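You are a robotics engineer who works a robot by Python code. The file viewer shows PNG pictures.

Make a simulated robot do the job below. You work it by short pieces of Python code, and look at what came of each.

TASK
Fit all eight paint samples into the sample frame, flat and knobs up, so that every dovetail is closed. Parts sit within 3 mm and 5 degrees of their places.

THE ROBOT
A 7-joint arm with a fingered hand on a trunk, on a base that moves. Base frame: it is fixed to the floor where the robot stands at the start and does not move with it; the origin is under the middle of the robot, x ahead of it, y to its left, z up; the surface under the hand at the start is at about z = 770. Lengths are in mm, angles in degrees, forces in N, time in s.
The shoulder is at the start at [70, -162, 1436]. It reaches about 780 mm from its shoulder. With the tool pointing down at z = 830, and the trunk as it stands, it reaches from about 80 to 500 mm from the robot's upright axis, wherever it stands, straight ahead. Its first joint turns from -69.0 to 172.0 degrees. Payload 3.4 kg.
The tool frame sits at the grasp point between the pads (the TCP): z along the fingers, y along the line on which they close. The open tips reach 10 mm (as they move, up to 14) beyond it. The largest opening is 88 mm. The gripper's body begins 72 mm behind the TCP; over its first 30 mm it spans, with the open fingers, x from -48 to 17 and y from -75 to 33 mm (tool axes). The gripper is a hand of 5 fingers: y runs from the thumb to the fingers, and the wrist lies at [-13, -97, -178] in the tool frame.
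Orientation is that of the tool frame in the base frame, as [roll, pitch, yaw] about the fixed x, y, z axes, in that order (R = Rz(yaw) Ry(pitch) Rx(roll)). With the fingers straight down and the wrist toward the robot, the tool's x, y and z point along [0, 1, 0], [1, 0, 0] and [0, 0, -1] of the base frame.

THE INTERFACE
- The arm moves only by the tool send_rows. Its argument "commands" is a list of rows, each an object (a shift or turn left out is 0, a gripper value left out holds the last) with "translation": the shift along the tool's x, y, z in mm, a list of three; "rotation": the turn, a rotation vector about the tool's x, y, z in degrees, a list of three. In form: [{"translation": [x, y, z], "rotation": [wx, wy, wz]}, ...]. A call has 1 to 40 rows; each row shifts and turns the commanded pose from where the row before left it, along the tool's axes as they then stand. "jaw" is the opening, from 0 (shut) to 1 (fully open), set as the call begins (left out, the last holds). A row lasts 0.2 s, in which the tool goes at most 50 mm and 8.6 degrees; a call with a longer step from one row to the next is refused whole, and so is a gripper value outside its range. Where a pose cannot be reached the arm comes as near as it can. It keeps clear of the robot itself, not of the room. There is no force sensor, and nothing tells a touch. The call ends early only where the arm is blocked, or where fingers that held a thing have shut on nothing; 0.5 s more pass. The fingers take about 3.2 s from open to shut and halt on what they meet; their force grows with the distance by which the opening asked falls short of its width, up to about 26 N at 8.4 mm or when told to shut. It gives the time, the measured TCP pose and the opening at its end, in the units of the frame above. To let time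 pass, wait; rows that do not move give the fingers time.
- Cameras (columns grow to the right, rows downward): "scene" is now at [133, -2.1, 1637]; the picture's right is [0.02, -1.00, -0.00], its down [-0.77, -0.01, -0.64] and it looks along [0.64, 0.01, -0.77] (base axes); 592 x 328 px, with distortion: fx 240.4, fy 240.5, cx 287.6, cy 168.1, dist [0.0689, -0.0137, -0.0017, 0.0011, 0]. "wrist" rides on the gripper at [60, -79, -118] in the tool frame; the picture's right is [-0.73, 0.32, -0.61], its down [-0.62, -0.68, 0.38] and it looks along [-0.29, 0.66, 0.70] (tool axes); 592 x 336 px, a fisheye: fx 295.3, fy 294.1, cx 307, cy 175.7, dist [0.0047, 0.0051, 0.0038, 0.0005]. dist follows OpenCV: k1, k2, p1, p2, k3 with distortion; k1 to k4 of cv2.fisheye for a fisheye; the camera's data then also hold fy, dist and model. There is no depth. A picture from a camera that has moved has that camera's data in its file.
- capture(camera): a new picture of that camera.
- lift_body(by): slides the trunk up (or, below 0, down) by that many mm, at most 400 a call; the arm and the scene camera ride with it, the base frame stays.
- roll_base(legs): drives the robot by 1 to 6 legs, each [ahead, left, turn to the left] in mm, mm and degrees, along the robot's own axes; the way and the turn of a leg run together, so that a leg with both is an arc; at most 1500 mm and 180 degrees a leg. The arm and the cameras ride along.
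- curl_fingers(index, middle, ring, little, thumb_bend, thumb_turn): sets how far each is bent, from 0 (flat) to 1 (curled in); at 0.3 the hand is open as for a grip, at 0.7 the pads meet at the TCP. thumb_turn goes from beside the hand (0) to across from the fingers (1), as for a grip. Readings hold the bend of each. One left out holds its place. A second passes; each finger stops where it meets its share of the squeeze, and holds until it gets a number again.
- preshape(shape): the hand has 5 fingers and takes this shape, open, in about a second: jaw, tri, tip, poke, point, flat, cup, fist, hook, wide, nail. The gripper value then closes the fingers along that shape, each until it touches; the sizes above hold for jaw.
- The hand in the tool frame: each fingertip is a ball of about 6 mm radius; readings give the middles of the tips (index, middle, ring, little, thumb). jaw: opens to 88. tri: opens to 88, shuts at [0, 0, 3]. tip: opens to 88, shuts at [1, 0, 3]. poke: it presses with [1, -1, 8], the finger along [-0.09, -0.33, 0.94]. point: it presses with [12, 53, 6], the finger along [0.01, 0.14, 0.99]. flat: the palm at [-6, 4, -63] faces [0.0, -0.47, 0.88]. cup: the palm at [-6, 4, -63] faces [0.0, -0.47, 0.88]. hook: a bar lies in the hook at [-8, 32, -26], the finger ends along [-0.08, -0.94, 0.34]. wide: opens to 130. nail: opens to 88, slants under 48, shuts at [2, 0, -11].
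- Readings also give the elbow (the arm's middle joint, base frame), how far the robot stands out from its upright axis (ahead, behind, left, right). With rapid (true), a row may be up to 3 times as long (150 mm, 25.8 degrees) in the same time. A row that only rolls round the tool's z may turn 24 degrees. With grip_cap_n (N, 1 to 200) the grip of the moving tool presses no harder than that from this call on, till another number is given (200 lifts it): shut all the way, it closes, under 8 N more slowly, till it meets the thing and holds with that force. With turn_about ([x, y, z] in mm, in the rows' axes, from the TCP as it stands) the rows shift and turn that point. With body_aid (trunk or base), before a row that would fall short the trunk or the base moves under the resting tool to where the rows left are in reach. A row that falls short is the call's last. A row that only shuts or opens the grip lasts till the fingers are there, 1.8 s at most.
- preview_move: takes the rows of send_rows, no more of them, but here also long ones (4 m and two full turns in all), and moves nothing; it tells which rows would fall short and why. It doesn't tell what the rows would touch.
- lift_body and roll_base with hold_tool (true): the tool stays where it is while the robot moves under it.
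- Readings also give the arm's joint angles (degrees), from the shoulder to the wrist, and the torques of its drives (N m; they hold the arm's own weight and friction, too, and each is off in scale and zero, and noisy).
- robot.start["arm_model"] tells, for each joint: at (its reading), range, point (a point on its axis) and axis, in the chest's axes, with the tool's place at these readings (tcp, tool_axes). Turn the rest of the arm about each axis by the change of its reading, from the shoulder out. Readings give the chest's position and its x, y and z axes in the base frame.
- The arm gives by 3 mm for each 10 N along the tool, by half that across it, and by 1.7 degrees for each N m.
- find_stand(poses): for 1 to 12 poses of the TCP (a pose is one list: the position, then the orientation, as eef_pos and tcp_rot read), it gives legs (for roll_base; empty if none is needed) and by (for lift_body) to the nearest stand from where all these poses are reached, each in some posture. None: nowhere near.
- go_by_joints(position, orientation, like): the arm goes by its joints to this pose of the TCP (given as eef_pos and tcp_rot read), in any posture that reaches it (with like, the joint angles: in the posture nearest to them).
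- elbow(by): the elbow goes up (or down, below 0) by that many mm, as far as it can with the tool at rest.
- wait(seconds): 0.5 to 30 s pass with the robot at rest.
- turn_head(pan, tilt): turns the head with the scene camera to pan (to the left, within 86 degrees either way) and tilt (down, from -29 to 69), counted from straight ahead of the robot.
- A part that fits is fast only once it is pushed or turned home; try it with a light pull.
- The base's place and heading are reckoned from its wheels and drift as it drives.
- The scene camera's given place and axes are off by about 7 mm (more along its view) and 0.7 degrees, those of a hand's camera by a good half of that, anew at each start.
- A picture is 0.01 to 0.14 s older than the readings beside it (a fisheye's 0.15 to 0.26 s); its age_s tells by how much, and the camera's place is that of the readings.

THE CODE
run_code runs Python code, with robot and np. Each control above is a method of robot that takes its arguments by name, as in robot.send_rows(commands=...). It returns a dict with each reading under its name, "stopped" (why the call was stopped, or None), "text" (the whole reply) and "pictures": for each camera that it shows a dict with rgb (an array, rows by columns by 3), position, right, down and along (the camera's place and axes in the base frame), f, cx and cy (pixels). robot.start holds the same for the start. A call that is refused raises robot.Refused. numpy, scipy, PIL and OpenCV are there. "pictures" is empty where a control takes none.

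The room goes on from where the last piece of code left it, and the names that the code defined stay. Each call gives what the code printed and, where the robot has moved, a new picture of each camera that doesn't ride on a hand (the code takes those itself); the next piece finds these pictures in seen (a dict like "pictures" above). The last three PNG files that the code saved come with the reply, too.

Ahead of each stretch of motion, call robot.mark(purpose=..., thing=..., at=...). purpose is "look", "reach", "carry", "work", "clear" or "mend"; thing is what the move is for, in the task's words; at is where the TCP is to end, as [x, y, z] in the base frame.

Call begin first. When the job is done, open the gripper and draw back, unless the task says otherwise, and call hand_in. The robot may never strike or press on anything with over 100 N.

Request:
begin()

```text
The code runs in /workdir/runs/start0.
t: 0.0
eef_pos: [551.4, -391.8, 1103.0]
tcp_rot: [-179.9, -0.1, 90.0]
finger_gap: 87.8
shape: jaw
bend: [0.3, 0.3, 0.3, 0.3, 0.3, 0.97]
fingertips: [[4.7, 48.8, 1.5], [-8.5, 49.9, 2.5], [-22.9, 50.4, -0.4], [-35.4, 48.4, -16.0], [0.4, -50.4, 1.3]]
joint angles: [33.1, 56.1, -31.8, 79.0, 55.8, -53.8, 9.2]
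joint torques: [8.14, 7.59, 5.47, 2.72, -0.08, 0.52, -0.08]
elbow: [190.5, -407.1, 1295.4]
trunk travel left (down, up): [-922.0, 18.0]
robot x, y, heading: [-2.1, 1.2, 0.1]
stands out: [615.0, 261.0, 261.0, 484.0]
chest position: [1.1, -2.6, 1435.1]
chest axes: [[1.0, 0.0, -0.0006], [0.0, 1.0, 0.0023], [0.0006, -0.0023, 1.0]]
head pan, tilt: [1.1, 50.2]
at 0 s; pictures: scene
```

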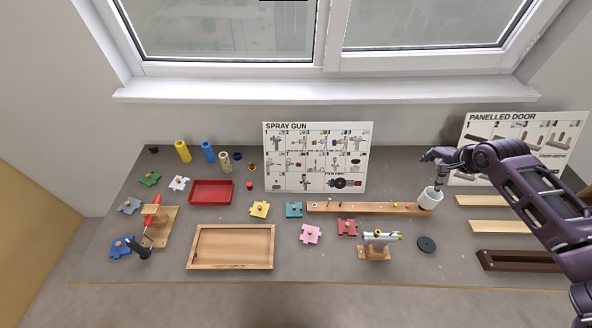

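```python
import cv2
from PIL import Image
s=robot.start
print({k:v for k,v in s.items() if k not in('pictures','text')})
p=s['pictures']['scene']
print({k:v for k,v in p.items() if k!='rgb'})
im=p['rgb']
Image.fromarray(im[130:300,90:380]).resize((290*5,170*5),Image.LANCZOS).save('a.png')
w=robot.capture(camera='wrist')
print(w.keys())
pw=w['pictures']['wrist']
print({k:v for k,v in pw.items() if k!='rgb'})
Image.fromarray(pw['rgb']).resize((592*2,336*2),Image.LANCZOS).save('b.png')
```

```text
{'stopped': None, 't': 0.0, 'eef_pos': [551.4, -391.8, 1103.0], 'tcp_rot': [-179.9, -0.1, 90.0], 'finger_gap': 87.8, 'shape': 'jaw', 'bend': [0.3, 0.3, 0.3, 0.3, 0.3, 0.97], 'fingertips': [[4.7, 48.8, 1.5], [-8.5, 49.9, 2.5], [-22.9, 50.4, -0.4], [-35.4, 48.4, -16.0], [0.4, -50.4, 1.3]], 'joint angles': [33.1, 56.1, -31.8, 79.0, 55.8, -53.8, 9.2], 'joint torques': [8.14, 7.59, 5.47, 2.72, -0.08, 0.52, -0.08], 'elbow': [190.5, -407.1, 1295.4], 'trunk travel left (down, up)': [-922.0, 18.0], 'robot x, y, heading': [-2.1, 1.2, 0.1], 'stands out': [615.0, 261.0, 261.0, 484.0], 'chest position': [1.1, -2.6, 1435.1], 'chest axes': [[1.0, 0.0, -0.0006], [0.0, 1.0, 0.0023], [0.0006, -0.0023, 1.0]], 'head pan, tilt': [1.1, 50.2], 'arm_model': {'at': [33.1, 56.09, -31.78, 78.96, 55.83, -53.77, 9.23], 'range': [[-66.0, 170.0], [-23.0, 147.0], [-147.0, 147.0], [2.0, 144.0], [-164.0, 164.0], [-81.0, 81.0], [-172.0, 172.0]], 'point': [[69.1, -91.8, 0.3], [69.1, -158.4, 0.4], [97.4, -235.4, -42.7], [190.5, -406.7, -140.5], [276.7, -420.8, -153.5], [452.7, -397.8, -152.2], [485.8, -398.0, -196.1]], 'axis': [[0.0, -1.0, 0.0023], [-0.8374, -0.0012, -0.5467], [0.305, -0.831, -0.4652], [0.0554, -0.4722, 0.8798], [0.9916, 0.1295, 0.0071], [0.1281, -0.9866, 0.1008], [0.6022, -0.0034, -0.7984]], 'slides':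 [False, False, False, False, False, False, False], 'tcp': [549.6, -385.9, -330.1], 'tool_axes': [[0.0, 1.0, -0.0042], [1.0, 0.0, 0.0004], [0.0004, -0.0042, -1.0]]}}
{'position': array([ 133. ,   -2.1, 1637. ]), 'right': array([ 0.0195, -0.9998, -0.0023]), 'down': array([-0.7688, -0.0135, -0.6393]), 'along': array([ 0.6392,  0.0142, -0.7689]), 'f': 240.4, 'cx': 287.6, 'cy': 168.1, 'fy': 240.5, 'dist': array([ 0.0689, -0.0137, -0.0017,  0.0011,  0.    ]), 'model': 'radial', 'age_s': 0.015}
dict_keys(['stopped', 'text', 'taken', 'pictures'])
{'position': array([ 472.6, -331. , 1220.6]), 'right': array([ 0.3245, -0.7255,  0.6069]), 'down': array([-0.6813, -0.6244, -0.3822]), 'along': array([ 0.6562, -0.2895, -0.6968]), 'f': 295.3, 'cx': 307.0, 'cy': 175.7, 'fy': 294.1, 'dist': array([0.0047, 0.0051, 0.0038, 0.0005]), 'model': 'fisheye', 'age_s': 0.179}
at 0 s; pictures: a.png, b.png
```

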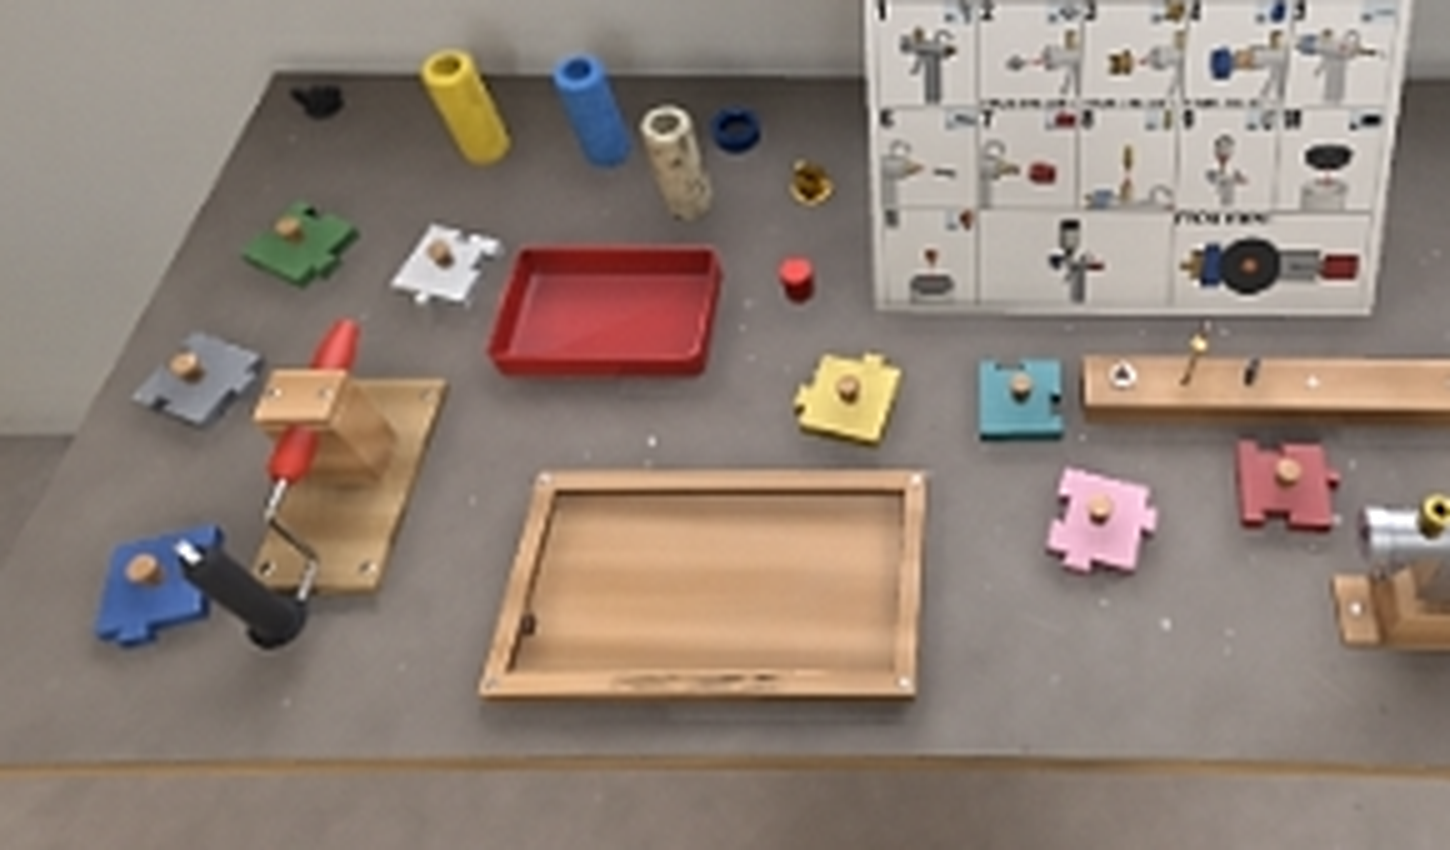

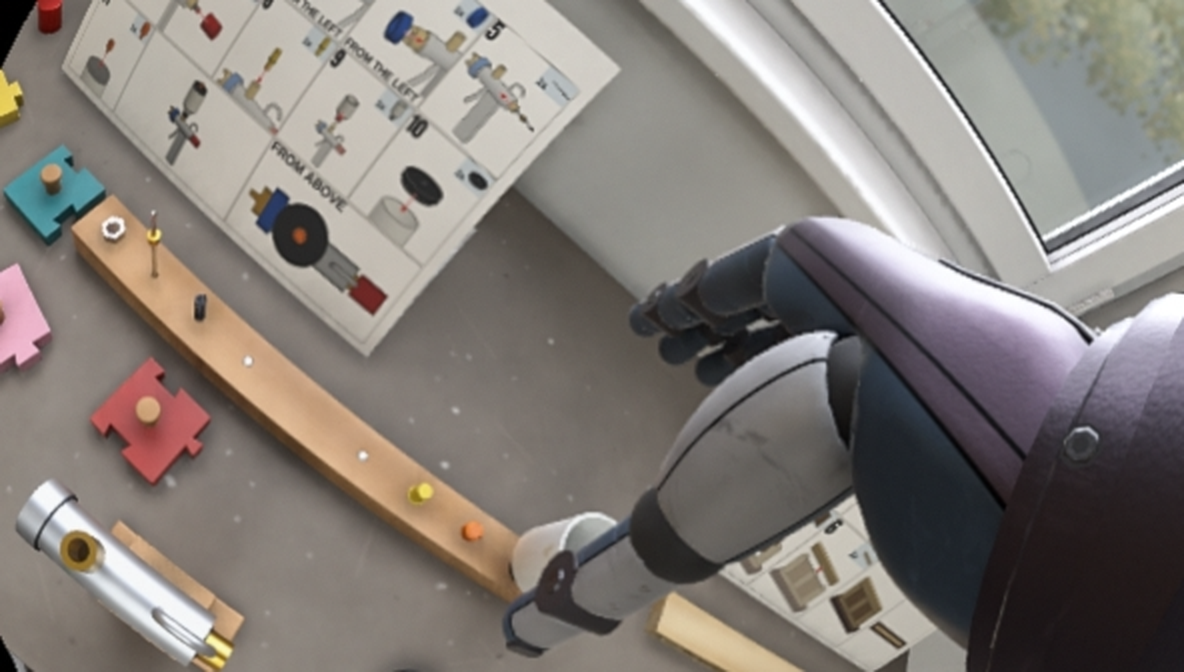

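```python
from scipy.spatial.transform import Rotation as Rot
from scipy.optimize import least_squares
def camR(p): return np.array([p['right'],p['down'],p['along']],float)
def proj(p,P):
    P=np.asarray(P,float); sh=P.shape[:-1]
    X=(P.reshape(-1,3)-p['position'])@camR(p).T
    d=p['dist']
    if p['model']=='fisheye':
        r=np.hypot(X[:,0],X[:,1])+1e-9; th=np.arctan2(r,X[:,2])
        td=th*(1+d[0]*th**2+d[1]*th**4+d[2]*th**6+d[3]*th**8)
        u=X[:,0]/r*td; v=X[:,1]/r*td
    else:
        z=np.maximum(X[:,2],1e-3)
        x=X[:,0]/z;y=X[:,1]/z;r2=x*x+y*y
        r2c=np.minimum(r2,3)
        k=1+d[0]*r2c+d[1]*r2c**2+d[4]*r2c**3
        u=x*k+2*d[2]*x*y+d[3]*(r2+2*x*x); v=y*k+d[2]*(r2+2*y*y)+2*d[3]*x*y
    return np.stack([u*p['f']+p['cx'],v*p['fy']+p['cy']],-1).reshape(*sh,2)
def ray(p,uv):
    uv=np.asarray(uv,float).reshape(-1,2)
    d=p['dist']
    if p['model']=='fisheye':
        u=(uv[:,0]-p['cx'])/p['f'];v=(uv[:,1]-p['cy'])/p['fy'];td=np.hypot(u,v)+1e-12;th=td.copy()
        for _ in range(20): th=td/(1+d[0]*th**2+d[1]*th**4+d[2]*th**6+d[3]*th**8)
        X=np.stack([u/td*np.sin(th),v/td*np.sin(th),np.cos(th)],-1)
    else:
        K=np.array([[p['f'],0,p['cx']],[0,p['fy'],p['cy']],[0,0,1]])
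        n=cv2.undistortPoints(uv.reshape(-1,1,2),K,np.array(d)).reshape(-1,2)
        X=np.c_[n,np.ones(len(n))];X/=np.linalg.norm(X,axis=1)[:,None]
    return X@camR(p)
def unproj(p,uv,z):
    r=ray(p,uv); t=(z-p['position'][2])/r[:,2]
    return p['position']+r*t[:,None]
def ortho(p,x0,x1,y0,y1,z,s=2,grid=50,interp=cv2.INTER_CUBIC):
    # image up=+x, left=+y
    xs=x1-(np.arange(int((x1-x0)*s))+.5)/s; ys=y1-(np.arange(int((y1-y0)*s))+.5)/s
    X,Y=np.meshgrid(xs,ys,indexing='ij')
    uv=proj(p,np.stack([X,Y,np.full_like(X,z)],-1)).astype(np.float32)
    o=cv2.remap(p['rgb'],uv[...,0],uv[...,1],interp)
    if grid:
        for x in np.arange(np.ceil(x0/grid)*grid,x1,grid):
            r=int((x1-x)*s);cv2.line(o,(0,r),(12,r),(255,255,0),1);cv2.putText(o,str(int(x)),(14,r+4),0,0.4,(255,255,0),1)
            for y in np.arange(np.ceil(y0/grid)*grid,y1,grid):
                cv2.drawMarker(o,(int((y1-y)*s),r),(0,255,255),cv2.MARKER_CROSS,5,1)
        for y in np.arange(np.ceil(y0/grid)*grid,y1,grid):
            c=int((y1-y)*s);cv2.line(o,(c,0),(c,12),(255,255,0),1);cv2.putText(o,str(int(y)),(c-12,24),0,0.4,(255,255,0),1)
    return o
def save(a,n,k=1):
    i=Image.fromarray(np.ascontiguousarray(a))
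    if k!=1:i=i.resize((int(i.width*k),int(i.height*k)),Image.LANCZOS)
    i.save(n)
p0=p; pw0=pw
save(ortho(p0,300,1000,-400,800,780,1.3),'a.png')
save(ortho(pw0,400,800,-350,200,780,2.5),'b.png')
def tri(obs):
    A=np.zeros((3,3));b=np.zeros(3)
    for p,uv in obs:
        r=ray(p,uv)[0];M=np.eye(3)-np.outer(r,r);A+=M;b+=M@p['position']
    X=np.linalg.solve(A,b)
    return X,[np.round(proj(p,X)-uv,1) for p,uv in obs]
print(tri([(p0,np.array([90+1288/5-.4,130+468/5-.4])),(pw0,np.array([148/2,409/2]))]))
print(tri([(p0,np.array([90+1021/5-.4,130+382/5-.4])),(pw0,np.array([51/2,172/2]))]))
```

```text
(array([ 552.66038732, -217.59415654,  807.65749403]), [array([0.9, 1.3]), array([ 0.4, -4.3])])
(array([626.14818493, -16.19745012, 803.59477538]), [array([0.3, 0.9]), array([ 0.9, -2.1])])
at 0 s; pictures: a.png, b.png
```

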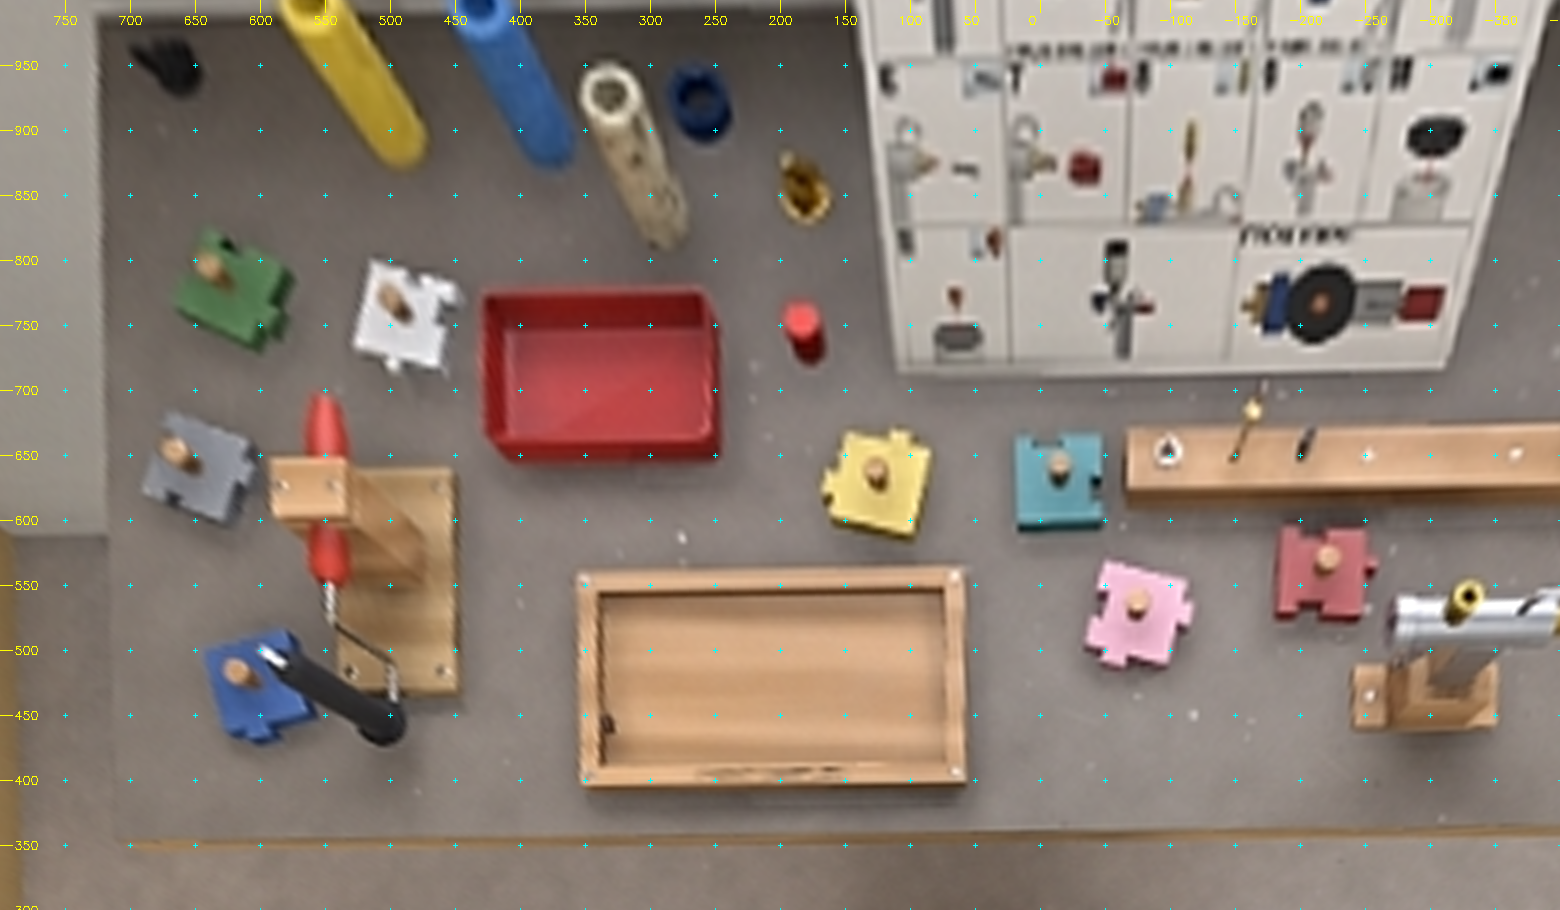

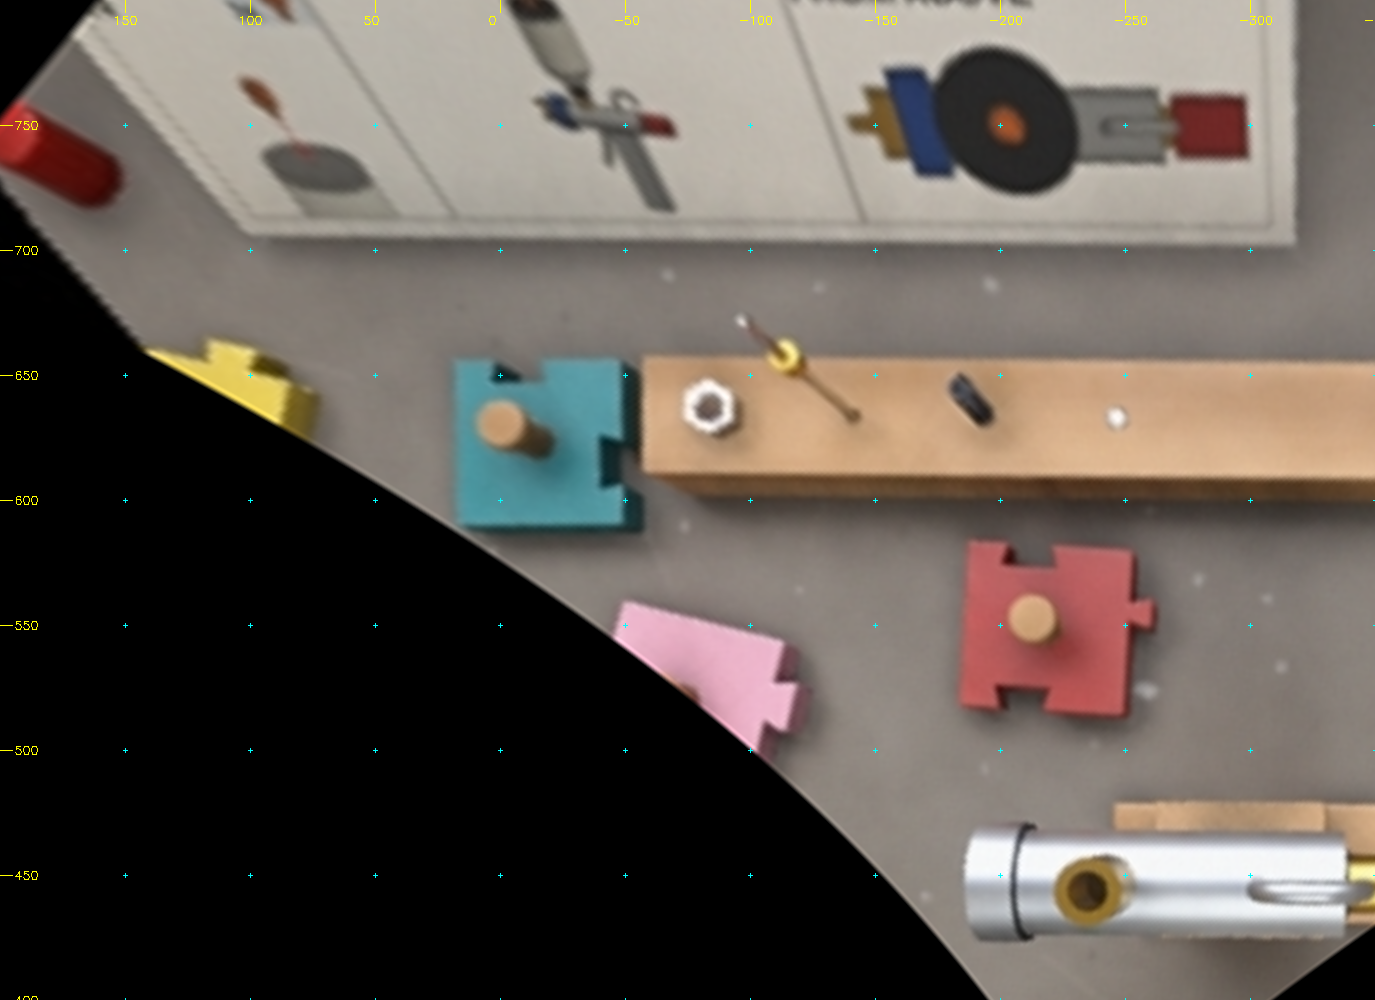

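```python
am=robot.start['arm_model']
AX=np.array(am['axis']);AX/=np.linalg.norm(AX,axis=1)[:,None];PT=np.array(am['point']);Q0=np.array(am['at']);RG=np.array(am['range'])
T0=np.array(am['tcp']);R0=np.array(am['tool_axes']).T
def rod(a,t):
    K=np.array([[0,-a[2],a[1]],[a[2],0,-a[0]],[-a[1],a[0],0]]);return np.eye(3)+np.sin(t)*K+(1-np.cos(t))*K@K
def fk(q,full=False):
    R=np.eye(3);t=np.zeros(3);pts=[];axs=[]
    for i in range(7):
        pts.append(R@PT[i]+t);axs.append(R@AX[i])
        Ri=rod(AX[i],np.radians(q[i]-Q0[i]));ti=PT[i]-Ri@PT[i]
        t=R@ti+t;R=R@Ri
    if full:return R@T0+t,R@R0,np.array(pts),np.array(axs)
    return R@T0+t,R@R0
def ik(P,R,q0=None,marg=3,it=60):
    q=np.array(Q0 if q0 is None else q0,float)
    lo=RG[:,0]+marg;hi=RG[:,1]-marg
    for k in range(it):
        p,r,pts,axs=fk(q,True)
        e=np.r_[P-p,200*Rot.from_matrix(R@r.T).as_rotvec()]
        if np.linalg.norm(e)<0.3:break
        J=np.r_[np.cross(axs,p-pts).T,200*axs.T]
        n=np.linalg.norm(e); e2=e*min(1,80/n)
        free=np.ones(7,bool)
        for _ in range(3):
            Jf=J*free
            dq=np.degrees(Jf.T@np.linalg.solve(Jf@Jf.T+100*np.eye(6),e2))
            bad=((q+dq<lo)&(q<=lo+1e-6))|((q+dq>hi)&(q>=hi-1e-6))
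            if not (bad&free).any():break
            free&=~bad
        q=np.clip(q+dq,lo,hi)
    return q,np.linalg.norm(e)
def Rdown(psi,tilt=0):
    # psi: heading of tool y from base x ; tilt: fingers lean forward (about tool x)
    return (Rot.from_euler('z',psi,degrees=True)*Rot.from_euler('y',-tilt,degrees=True)).as_matrix()@np.array([[0,1,0],[1,0,0],[0,0,-1.]])
def yawrange(P,tilt=0):
    ok=[]
    for sg in(1,-1):
        q=None
        for psi in (range(30,181,10) if sg>0 else range(20,-121,-10)):
            q2,e=ik(np.array(P,float),Rdown(psi,tilt),q)
            if e<1: ok.append(psi);q=q2
    return (min(ok),max(ok)) if ok else None
import time
t=time.time()
for cz in (1300,1200,1120):
    print('chest z',cz)
    for x in (400,480,560,640,700):
        print(x,[ (y,yawrange([x,y,810-cz])) for y in(-450,-300,-150,0,150,300)])
print(time.time()-t)
```

```text
chest z 1300
400 [(-450, (-120, 60)), (-300, (-110, 170)), (-150, (-70, 180)), (0, (-40, 180)), (150, (-20, 130)), (300, None)]
480 [(-450, (-110, 20)), (-300, (-120, 80)), (-150, (-70, 120)), (0, (-50, 120)), (150, (-20, 90)), (300, None)]
560 [(-450, (-50, -20)), (-300, (-90, 40)), (-150, (-80, 70)), (0, (-50, 70)), (150, None), (300, None)]
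640 [(-450, None), (-300, None), (-150, (-20, 10)), (0, None), (150, None), (300, None)]
700 [(-450, None), (-300, None), (-150, None), (0, None), (150, None), (300, None)]
chest z 1200
400 [(-450, (-120, 90)), (-300, (-90, 180)), (-150, (-30, 180)), (0, (-40, 180)), (150, (-10, 160)), (300, (40, 90))]
480 [(-450, (-120, 50)), (-300, (-120, 110)), (-150, (-100, 150)), (0, (-90, 150)), (150, (-30, 120)), (300, None)]
560 [(-450, (-100, 20)), (-300, (-110, 70)), (-150, (-100, 100)), (0, (-70, 100)), (150, (-20, 80)), (300, None)]
640 [(-450, None), (-300, (-70, 30)), (-150, (-60, 50)), (0, (-40, 50)), (150, None), (300, None)]
700 [(-450, None), (-300, None), (-150, None), (0, None), (150, None), (300, None)]
chest z 1120
400 [(-450, (-120, 90)), (-300, (-50, 150)), (-150, (-20, 180)), (0, (-50, 180)), (150, (-20, 170)), (300, (40, 100))]
480 [(-450, (-120, 70)), (-300, (-100, 110)), (-150, (-100, 150)), (0, (-90, 150)), (150, (-30, 130)), (300, (60, 60))]
560 [(-450, (-110, 30)), (-300, (-100, 80)), (-150, (-90, 110)), (0, (-70, 110)), (150, (-30, 90)), (300, None)]
640 [(-450, (-60, -10)), (-300, (-80, 40)), (-150, (-80, 70)), (0, (-50, 70)), (150, (10, 40)), (300, None)]
700 [(-450, None), (-300, (-40, 0)), (-150, (-40, 30)), (0, (-10, 20)), (150, None), (300, None)]
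26.170830488204956
at 0 s; pictures: none, as the robot has not moved
```

```python
LOG=[]
ST={'last':robot.start}
def show(r):
    ST['last']=r
    print({k:r[k] for k in('stopped','t','eef_pos','tcp_rot','finger_gap','joint angles','robot x, y, heading','chest position') if k in r})
def cap(cam='wrist',n=1):
    ps=[robot.capture(camera=cam)['pictures'][cam] for _ in range(n)]
    p=dict(ps[-1])
    if n>1:p['rgb']=np.clip(np.mean([q['rgb'].astype(float) for q in ps],0)+.5,0,255).astype(np.uint8)
    r=ST['last'];p['eef']=np.array(r['eef_pos']);p['rot']=np.array(r['tcp_rot']);p['q']=np.array(r['joint angles']);p['base']=r['robot x, y, heading']
    LOG.append(p);return p
robot.mark(purpose='reach',thing='paint samples right of the frame',at=[601,-222,1103])
r=robot.roll_base(legs=[[50,170,0]]);show(r)
w1=cap('wrist',4);s1=cap('scene',6)
save(w1['rgb'],'a.png',2)
save(ortho(w1,380,720,-280,380,782,2.4),'b.png')
save(ortho(s1,380,850,280,730,782,2.5),'c.png')
```

```text
{'stopped': None, 't': 2.2, 'eef_pos': [597.9, -227.7, 1103.8], 'tcp_rot': [-179.7, 0.0, 89.8], 'finger_gap': 87.8, 'joint angles': [33.1, 56.1, -31.8, 78.8, 56.0, -53.7, 9.1], 'robot x, y, heading': [51.5, 167.1, 0.2], 'chest position': [49.8, 161.3, 1435.3]}
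at 2 s; pictures: scene, a.png, b.png, c.png
```

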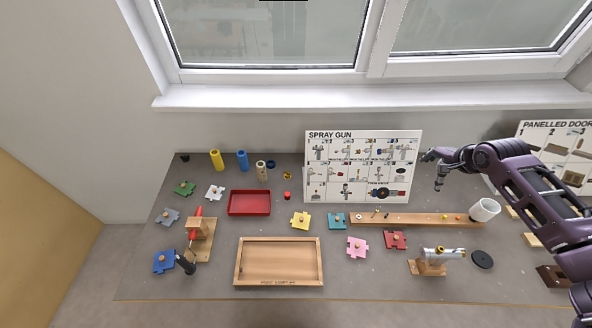

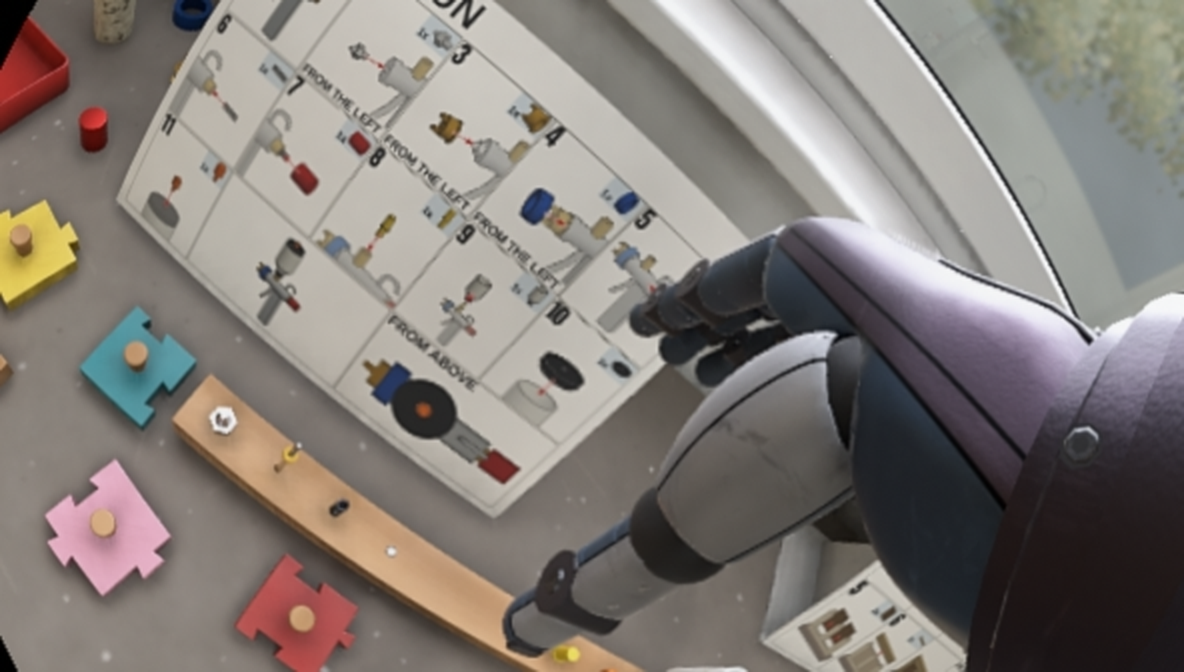

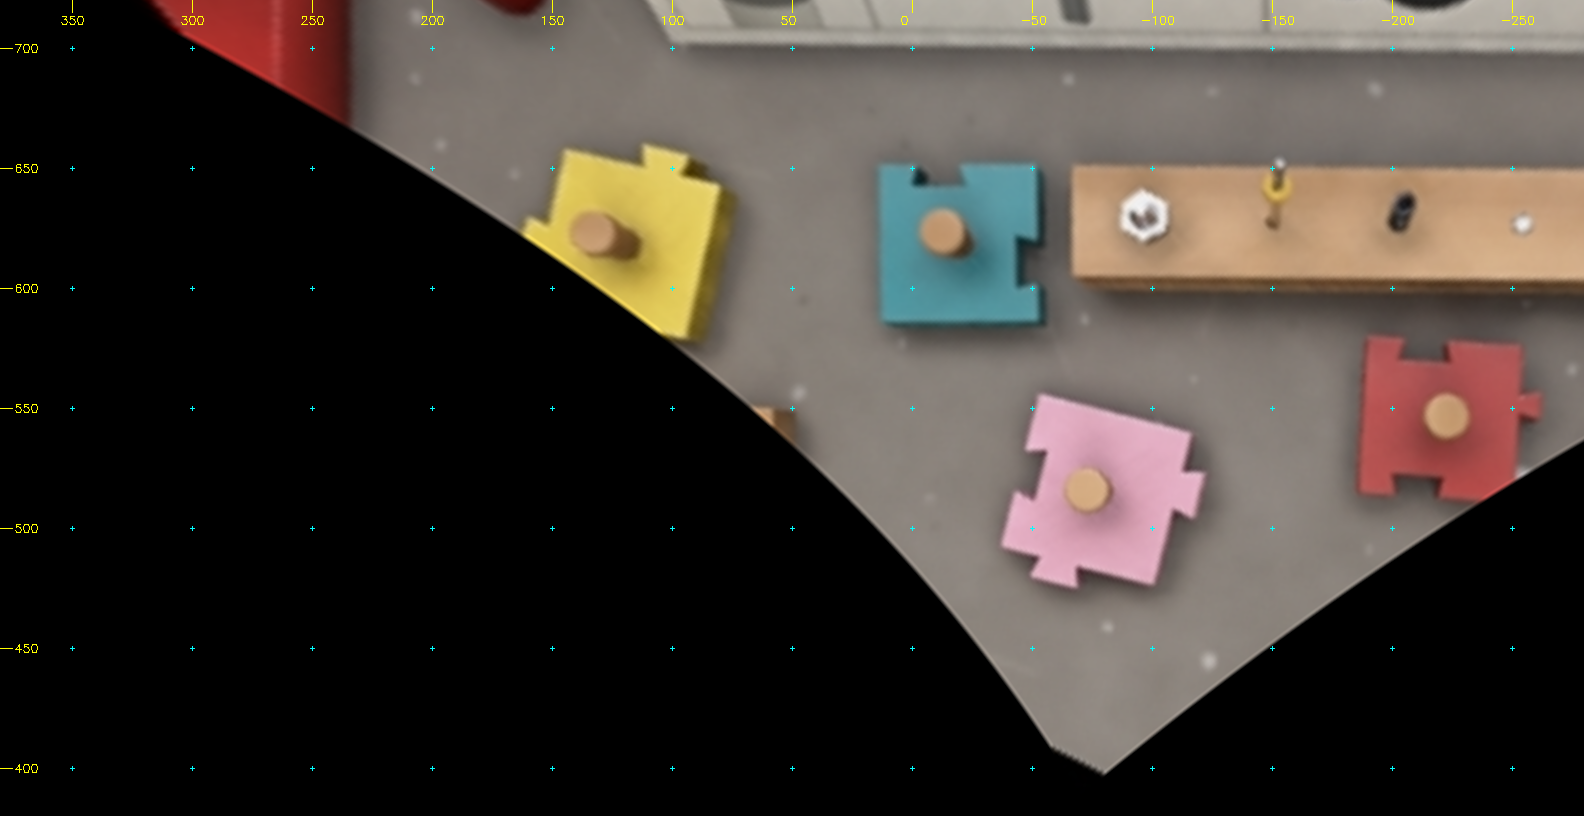

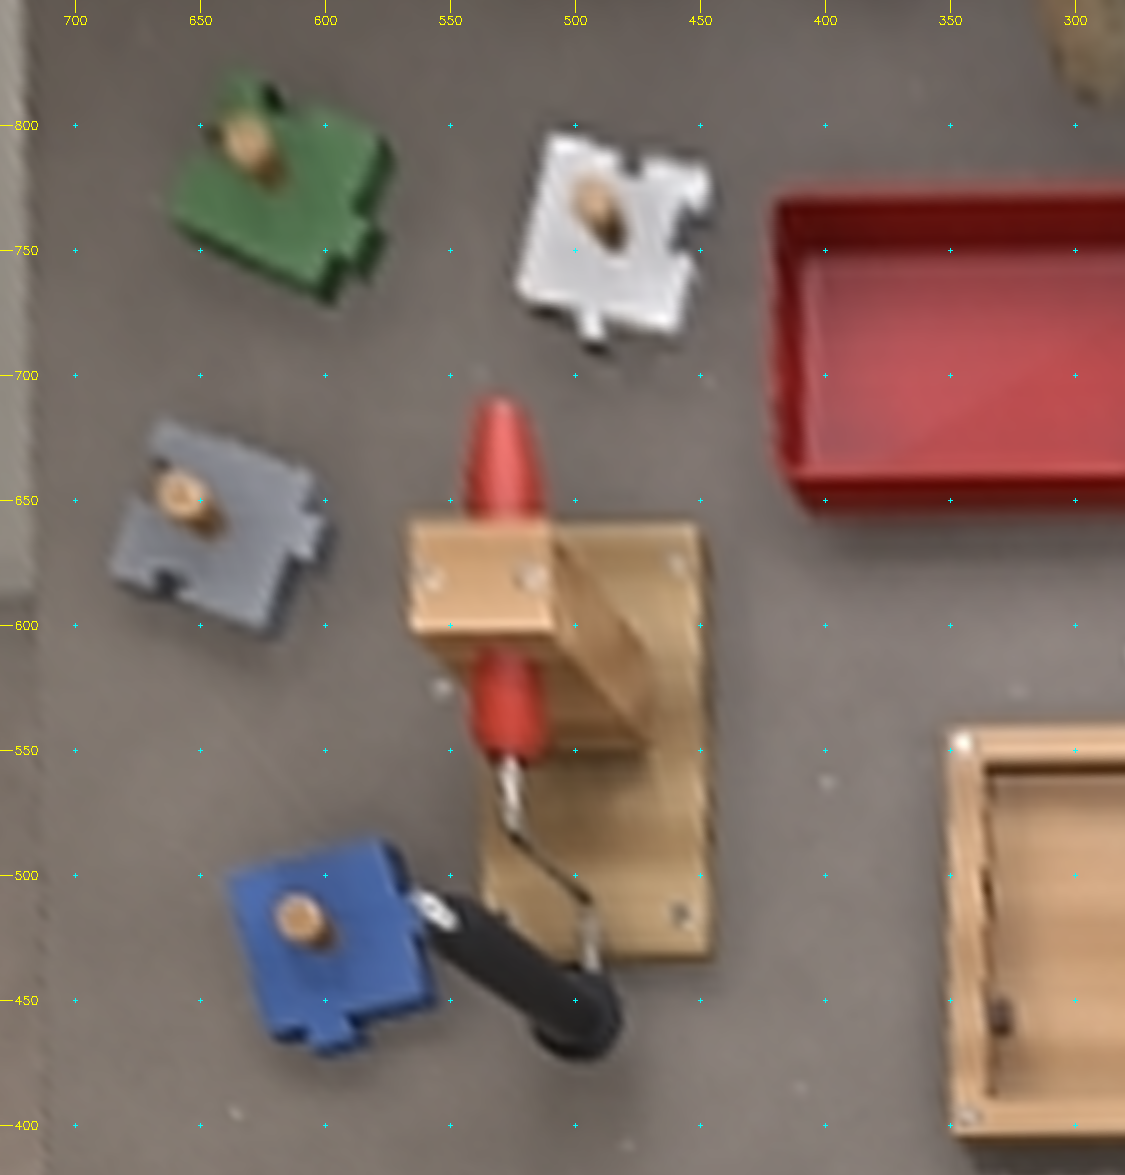

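```python
def curpose():
    r=ST['last'];return np.array(r['eef_pos'],float),Rot.from_euler('xyz',r['tcp_rot'],degrees=True).as_matrix()
def rows_to(wps,start=None,step=45,ang=8):
    P,R=curpose() if start is None else start
    rows=[]
    for w in wps:
        P1,R1=np.array(w[0],float),w[1]; st=w[2] if len(w)>2 else step
        rv=Rot.from_matrix(R.T@R1).as_rotvec(degrees=True)
        n=max(1,int(np.ceil(max(np.linalg.norm(P1-P)/st,np.linalg.norm(rv)/ang))))
        d=(P1-P)/n
        for i in range(n):
            rows.append({'translation':[float(v) for v in R.T@d],'rotation':[float(v) for v in rv/n]})
            R=R@Rot.from_rotvec(rv/n,degrees=True).as_matrix()
        P=P1
    return rows
def go(wps,step=45,ang=8,start=None,**kw):
    rows=rows_to(wps,start,step,ang)
    r=robot.send_rows(commands=rows,**kw);show(r);ST['cmd']=(np.array(wps[-1][0],float),wps[-1][1]);return r
def prev(wps):
    r=robot.preview_move(commands=rows_to(wps));print(r['text']);return r
robot.mark(purpose='reach',thing='paint samples right of the frame',at=[500,40,1000])
r=go([([500,40,1103],Rdown(35))])
w2=cap('wrist',4)
r=robot.lift_body(by=-130,hold_tool=True);show(r)
save(w2['rgb'],'a.png',2)
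save(ortho(w2,380,850,-100,730,782,1.8),'b.png')
```

```text
{'stopped': None, 't': 4.0, 'eef_pos': [500.6, 40.9, 1102.4], 'tcp_rot': [179.8, 0.4, 124.8], 'finger_gap': 87.8, 'joint angles': [27.8, 46.2, -42.9, 117.8, 42.9, -66.0, 16.2], 'robot x, y, heading': [51.5, 167.2, 0.2], 'chest position': [49.2, 163.9, 1435.6]}
{'stopped': None, 't': 6.5, 'eef_pos': [500.1, 40.9, 1101.9], 'tcp_rot': [179.9, 0.3, 124.8], 'finger_gap': 87.8, 'joint angles': [47.3, 50.0, -42.2, 126.7, 58.6, -81.2, 24.7], 'robot x, y, heading': [51.5, 167.2, 0.2], 'chest position': [49.2, 163.6, 1307.9]}
at 6 s; pictures: scene, a.png, b.png
```

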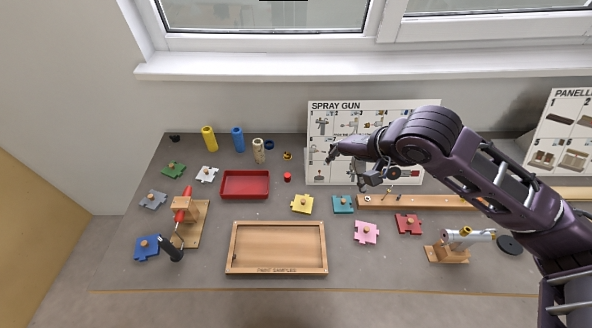

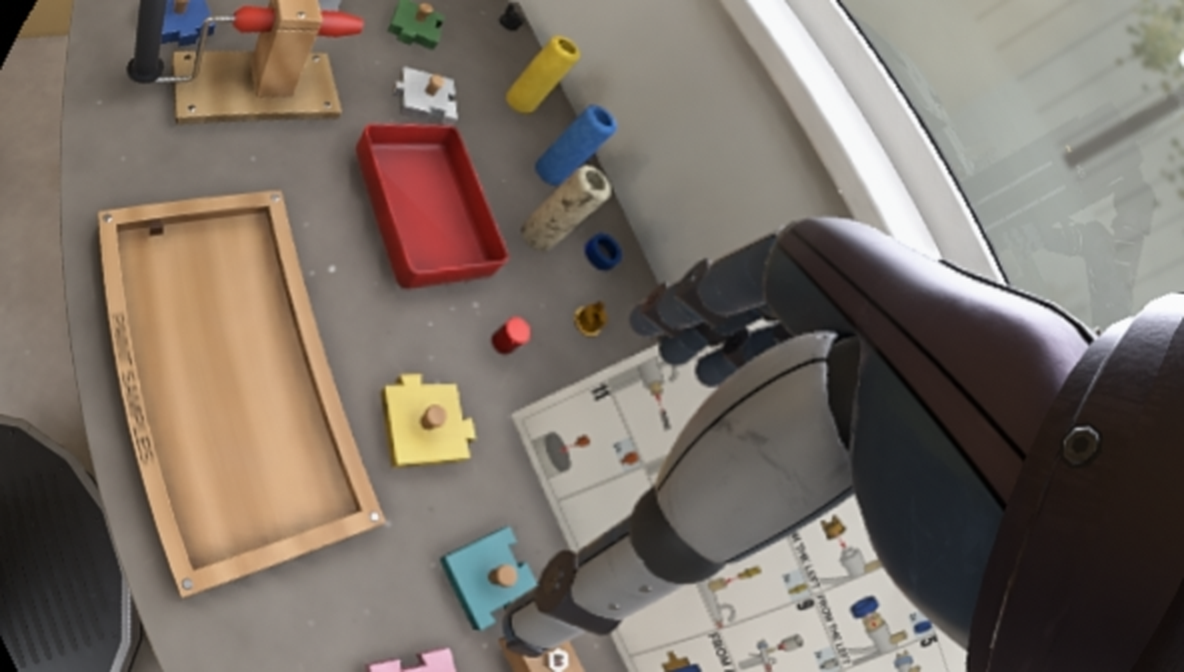

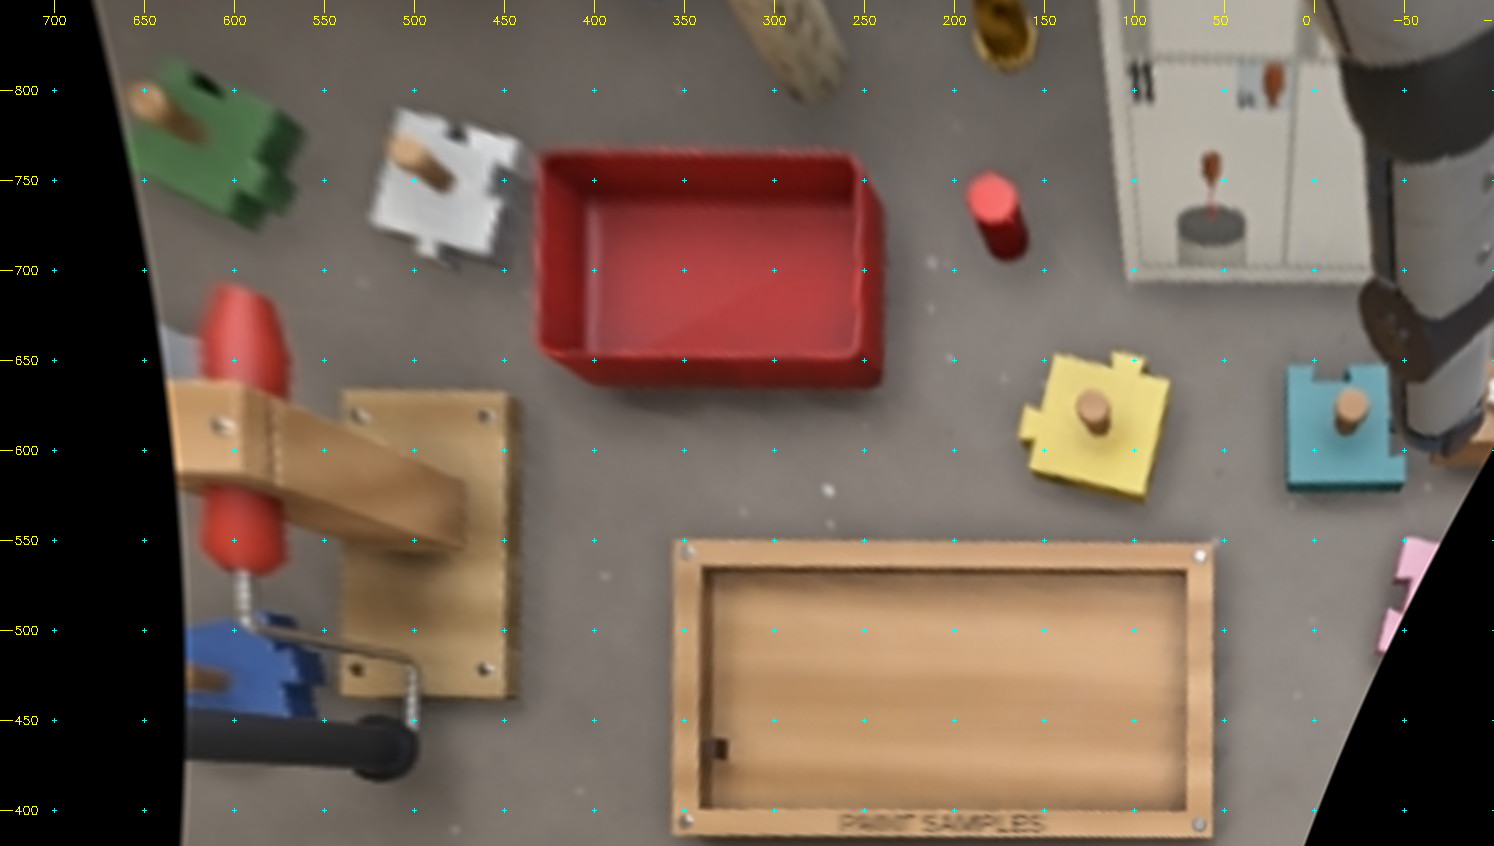

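```python
s2=cap('scene',6)
r=robot.lift_body(by=-110);show(r)
w3=cap('wrist',4);s3=cap('scene',8)
save(ortho(w3,380,850,-100,730,782,1.8),'a.png')
save(ortho(s2,400,850,420,730,782,2.5),'b.png')
save(ortho(s3,400,850,420,730,782,2.5),'c.png')
```

```text
{'stopped': None, 't': 8.4, 'eef_pos': [499.4, 40.8, 992.9], 'tcp_rot': [179.9, 0.3, 124.7], 'finger_gap': 87.8, 'joint angles': [47.2, 50.0, -41.9, 126.6, 58.7, -81.3, 24.5], 'robot x, y, heading': [51.5, 167.1, 0.2], 'chest position': [49.3, 164.5, 1197.2]}
at 8 s; pictures: scene, a.png, b.png, c.png
```

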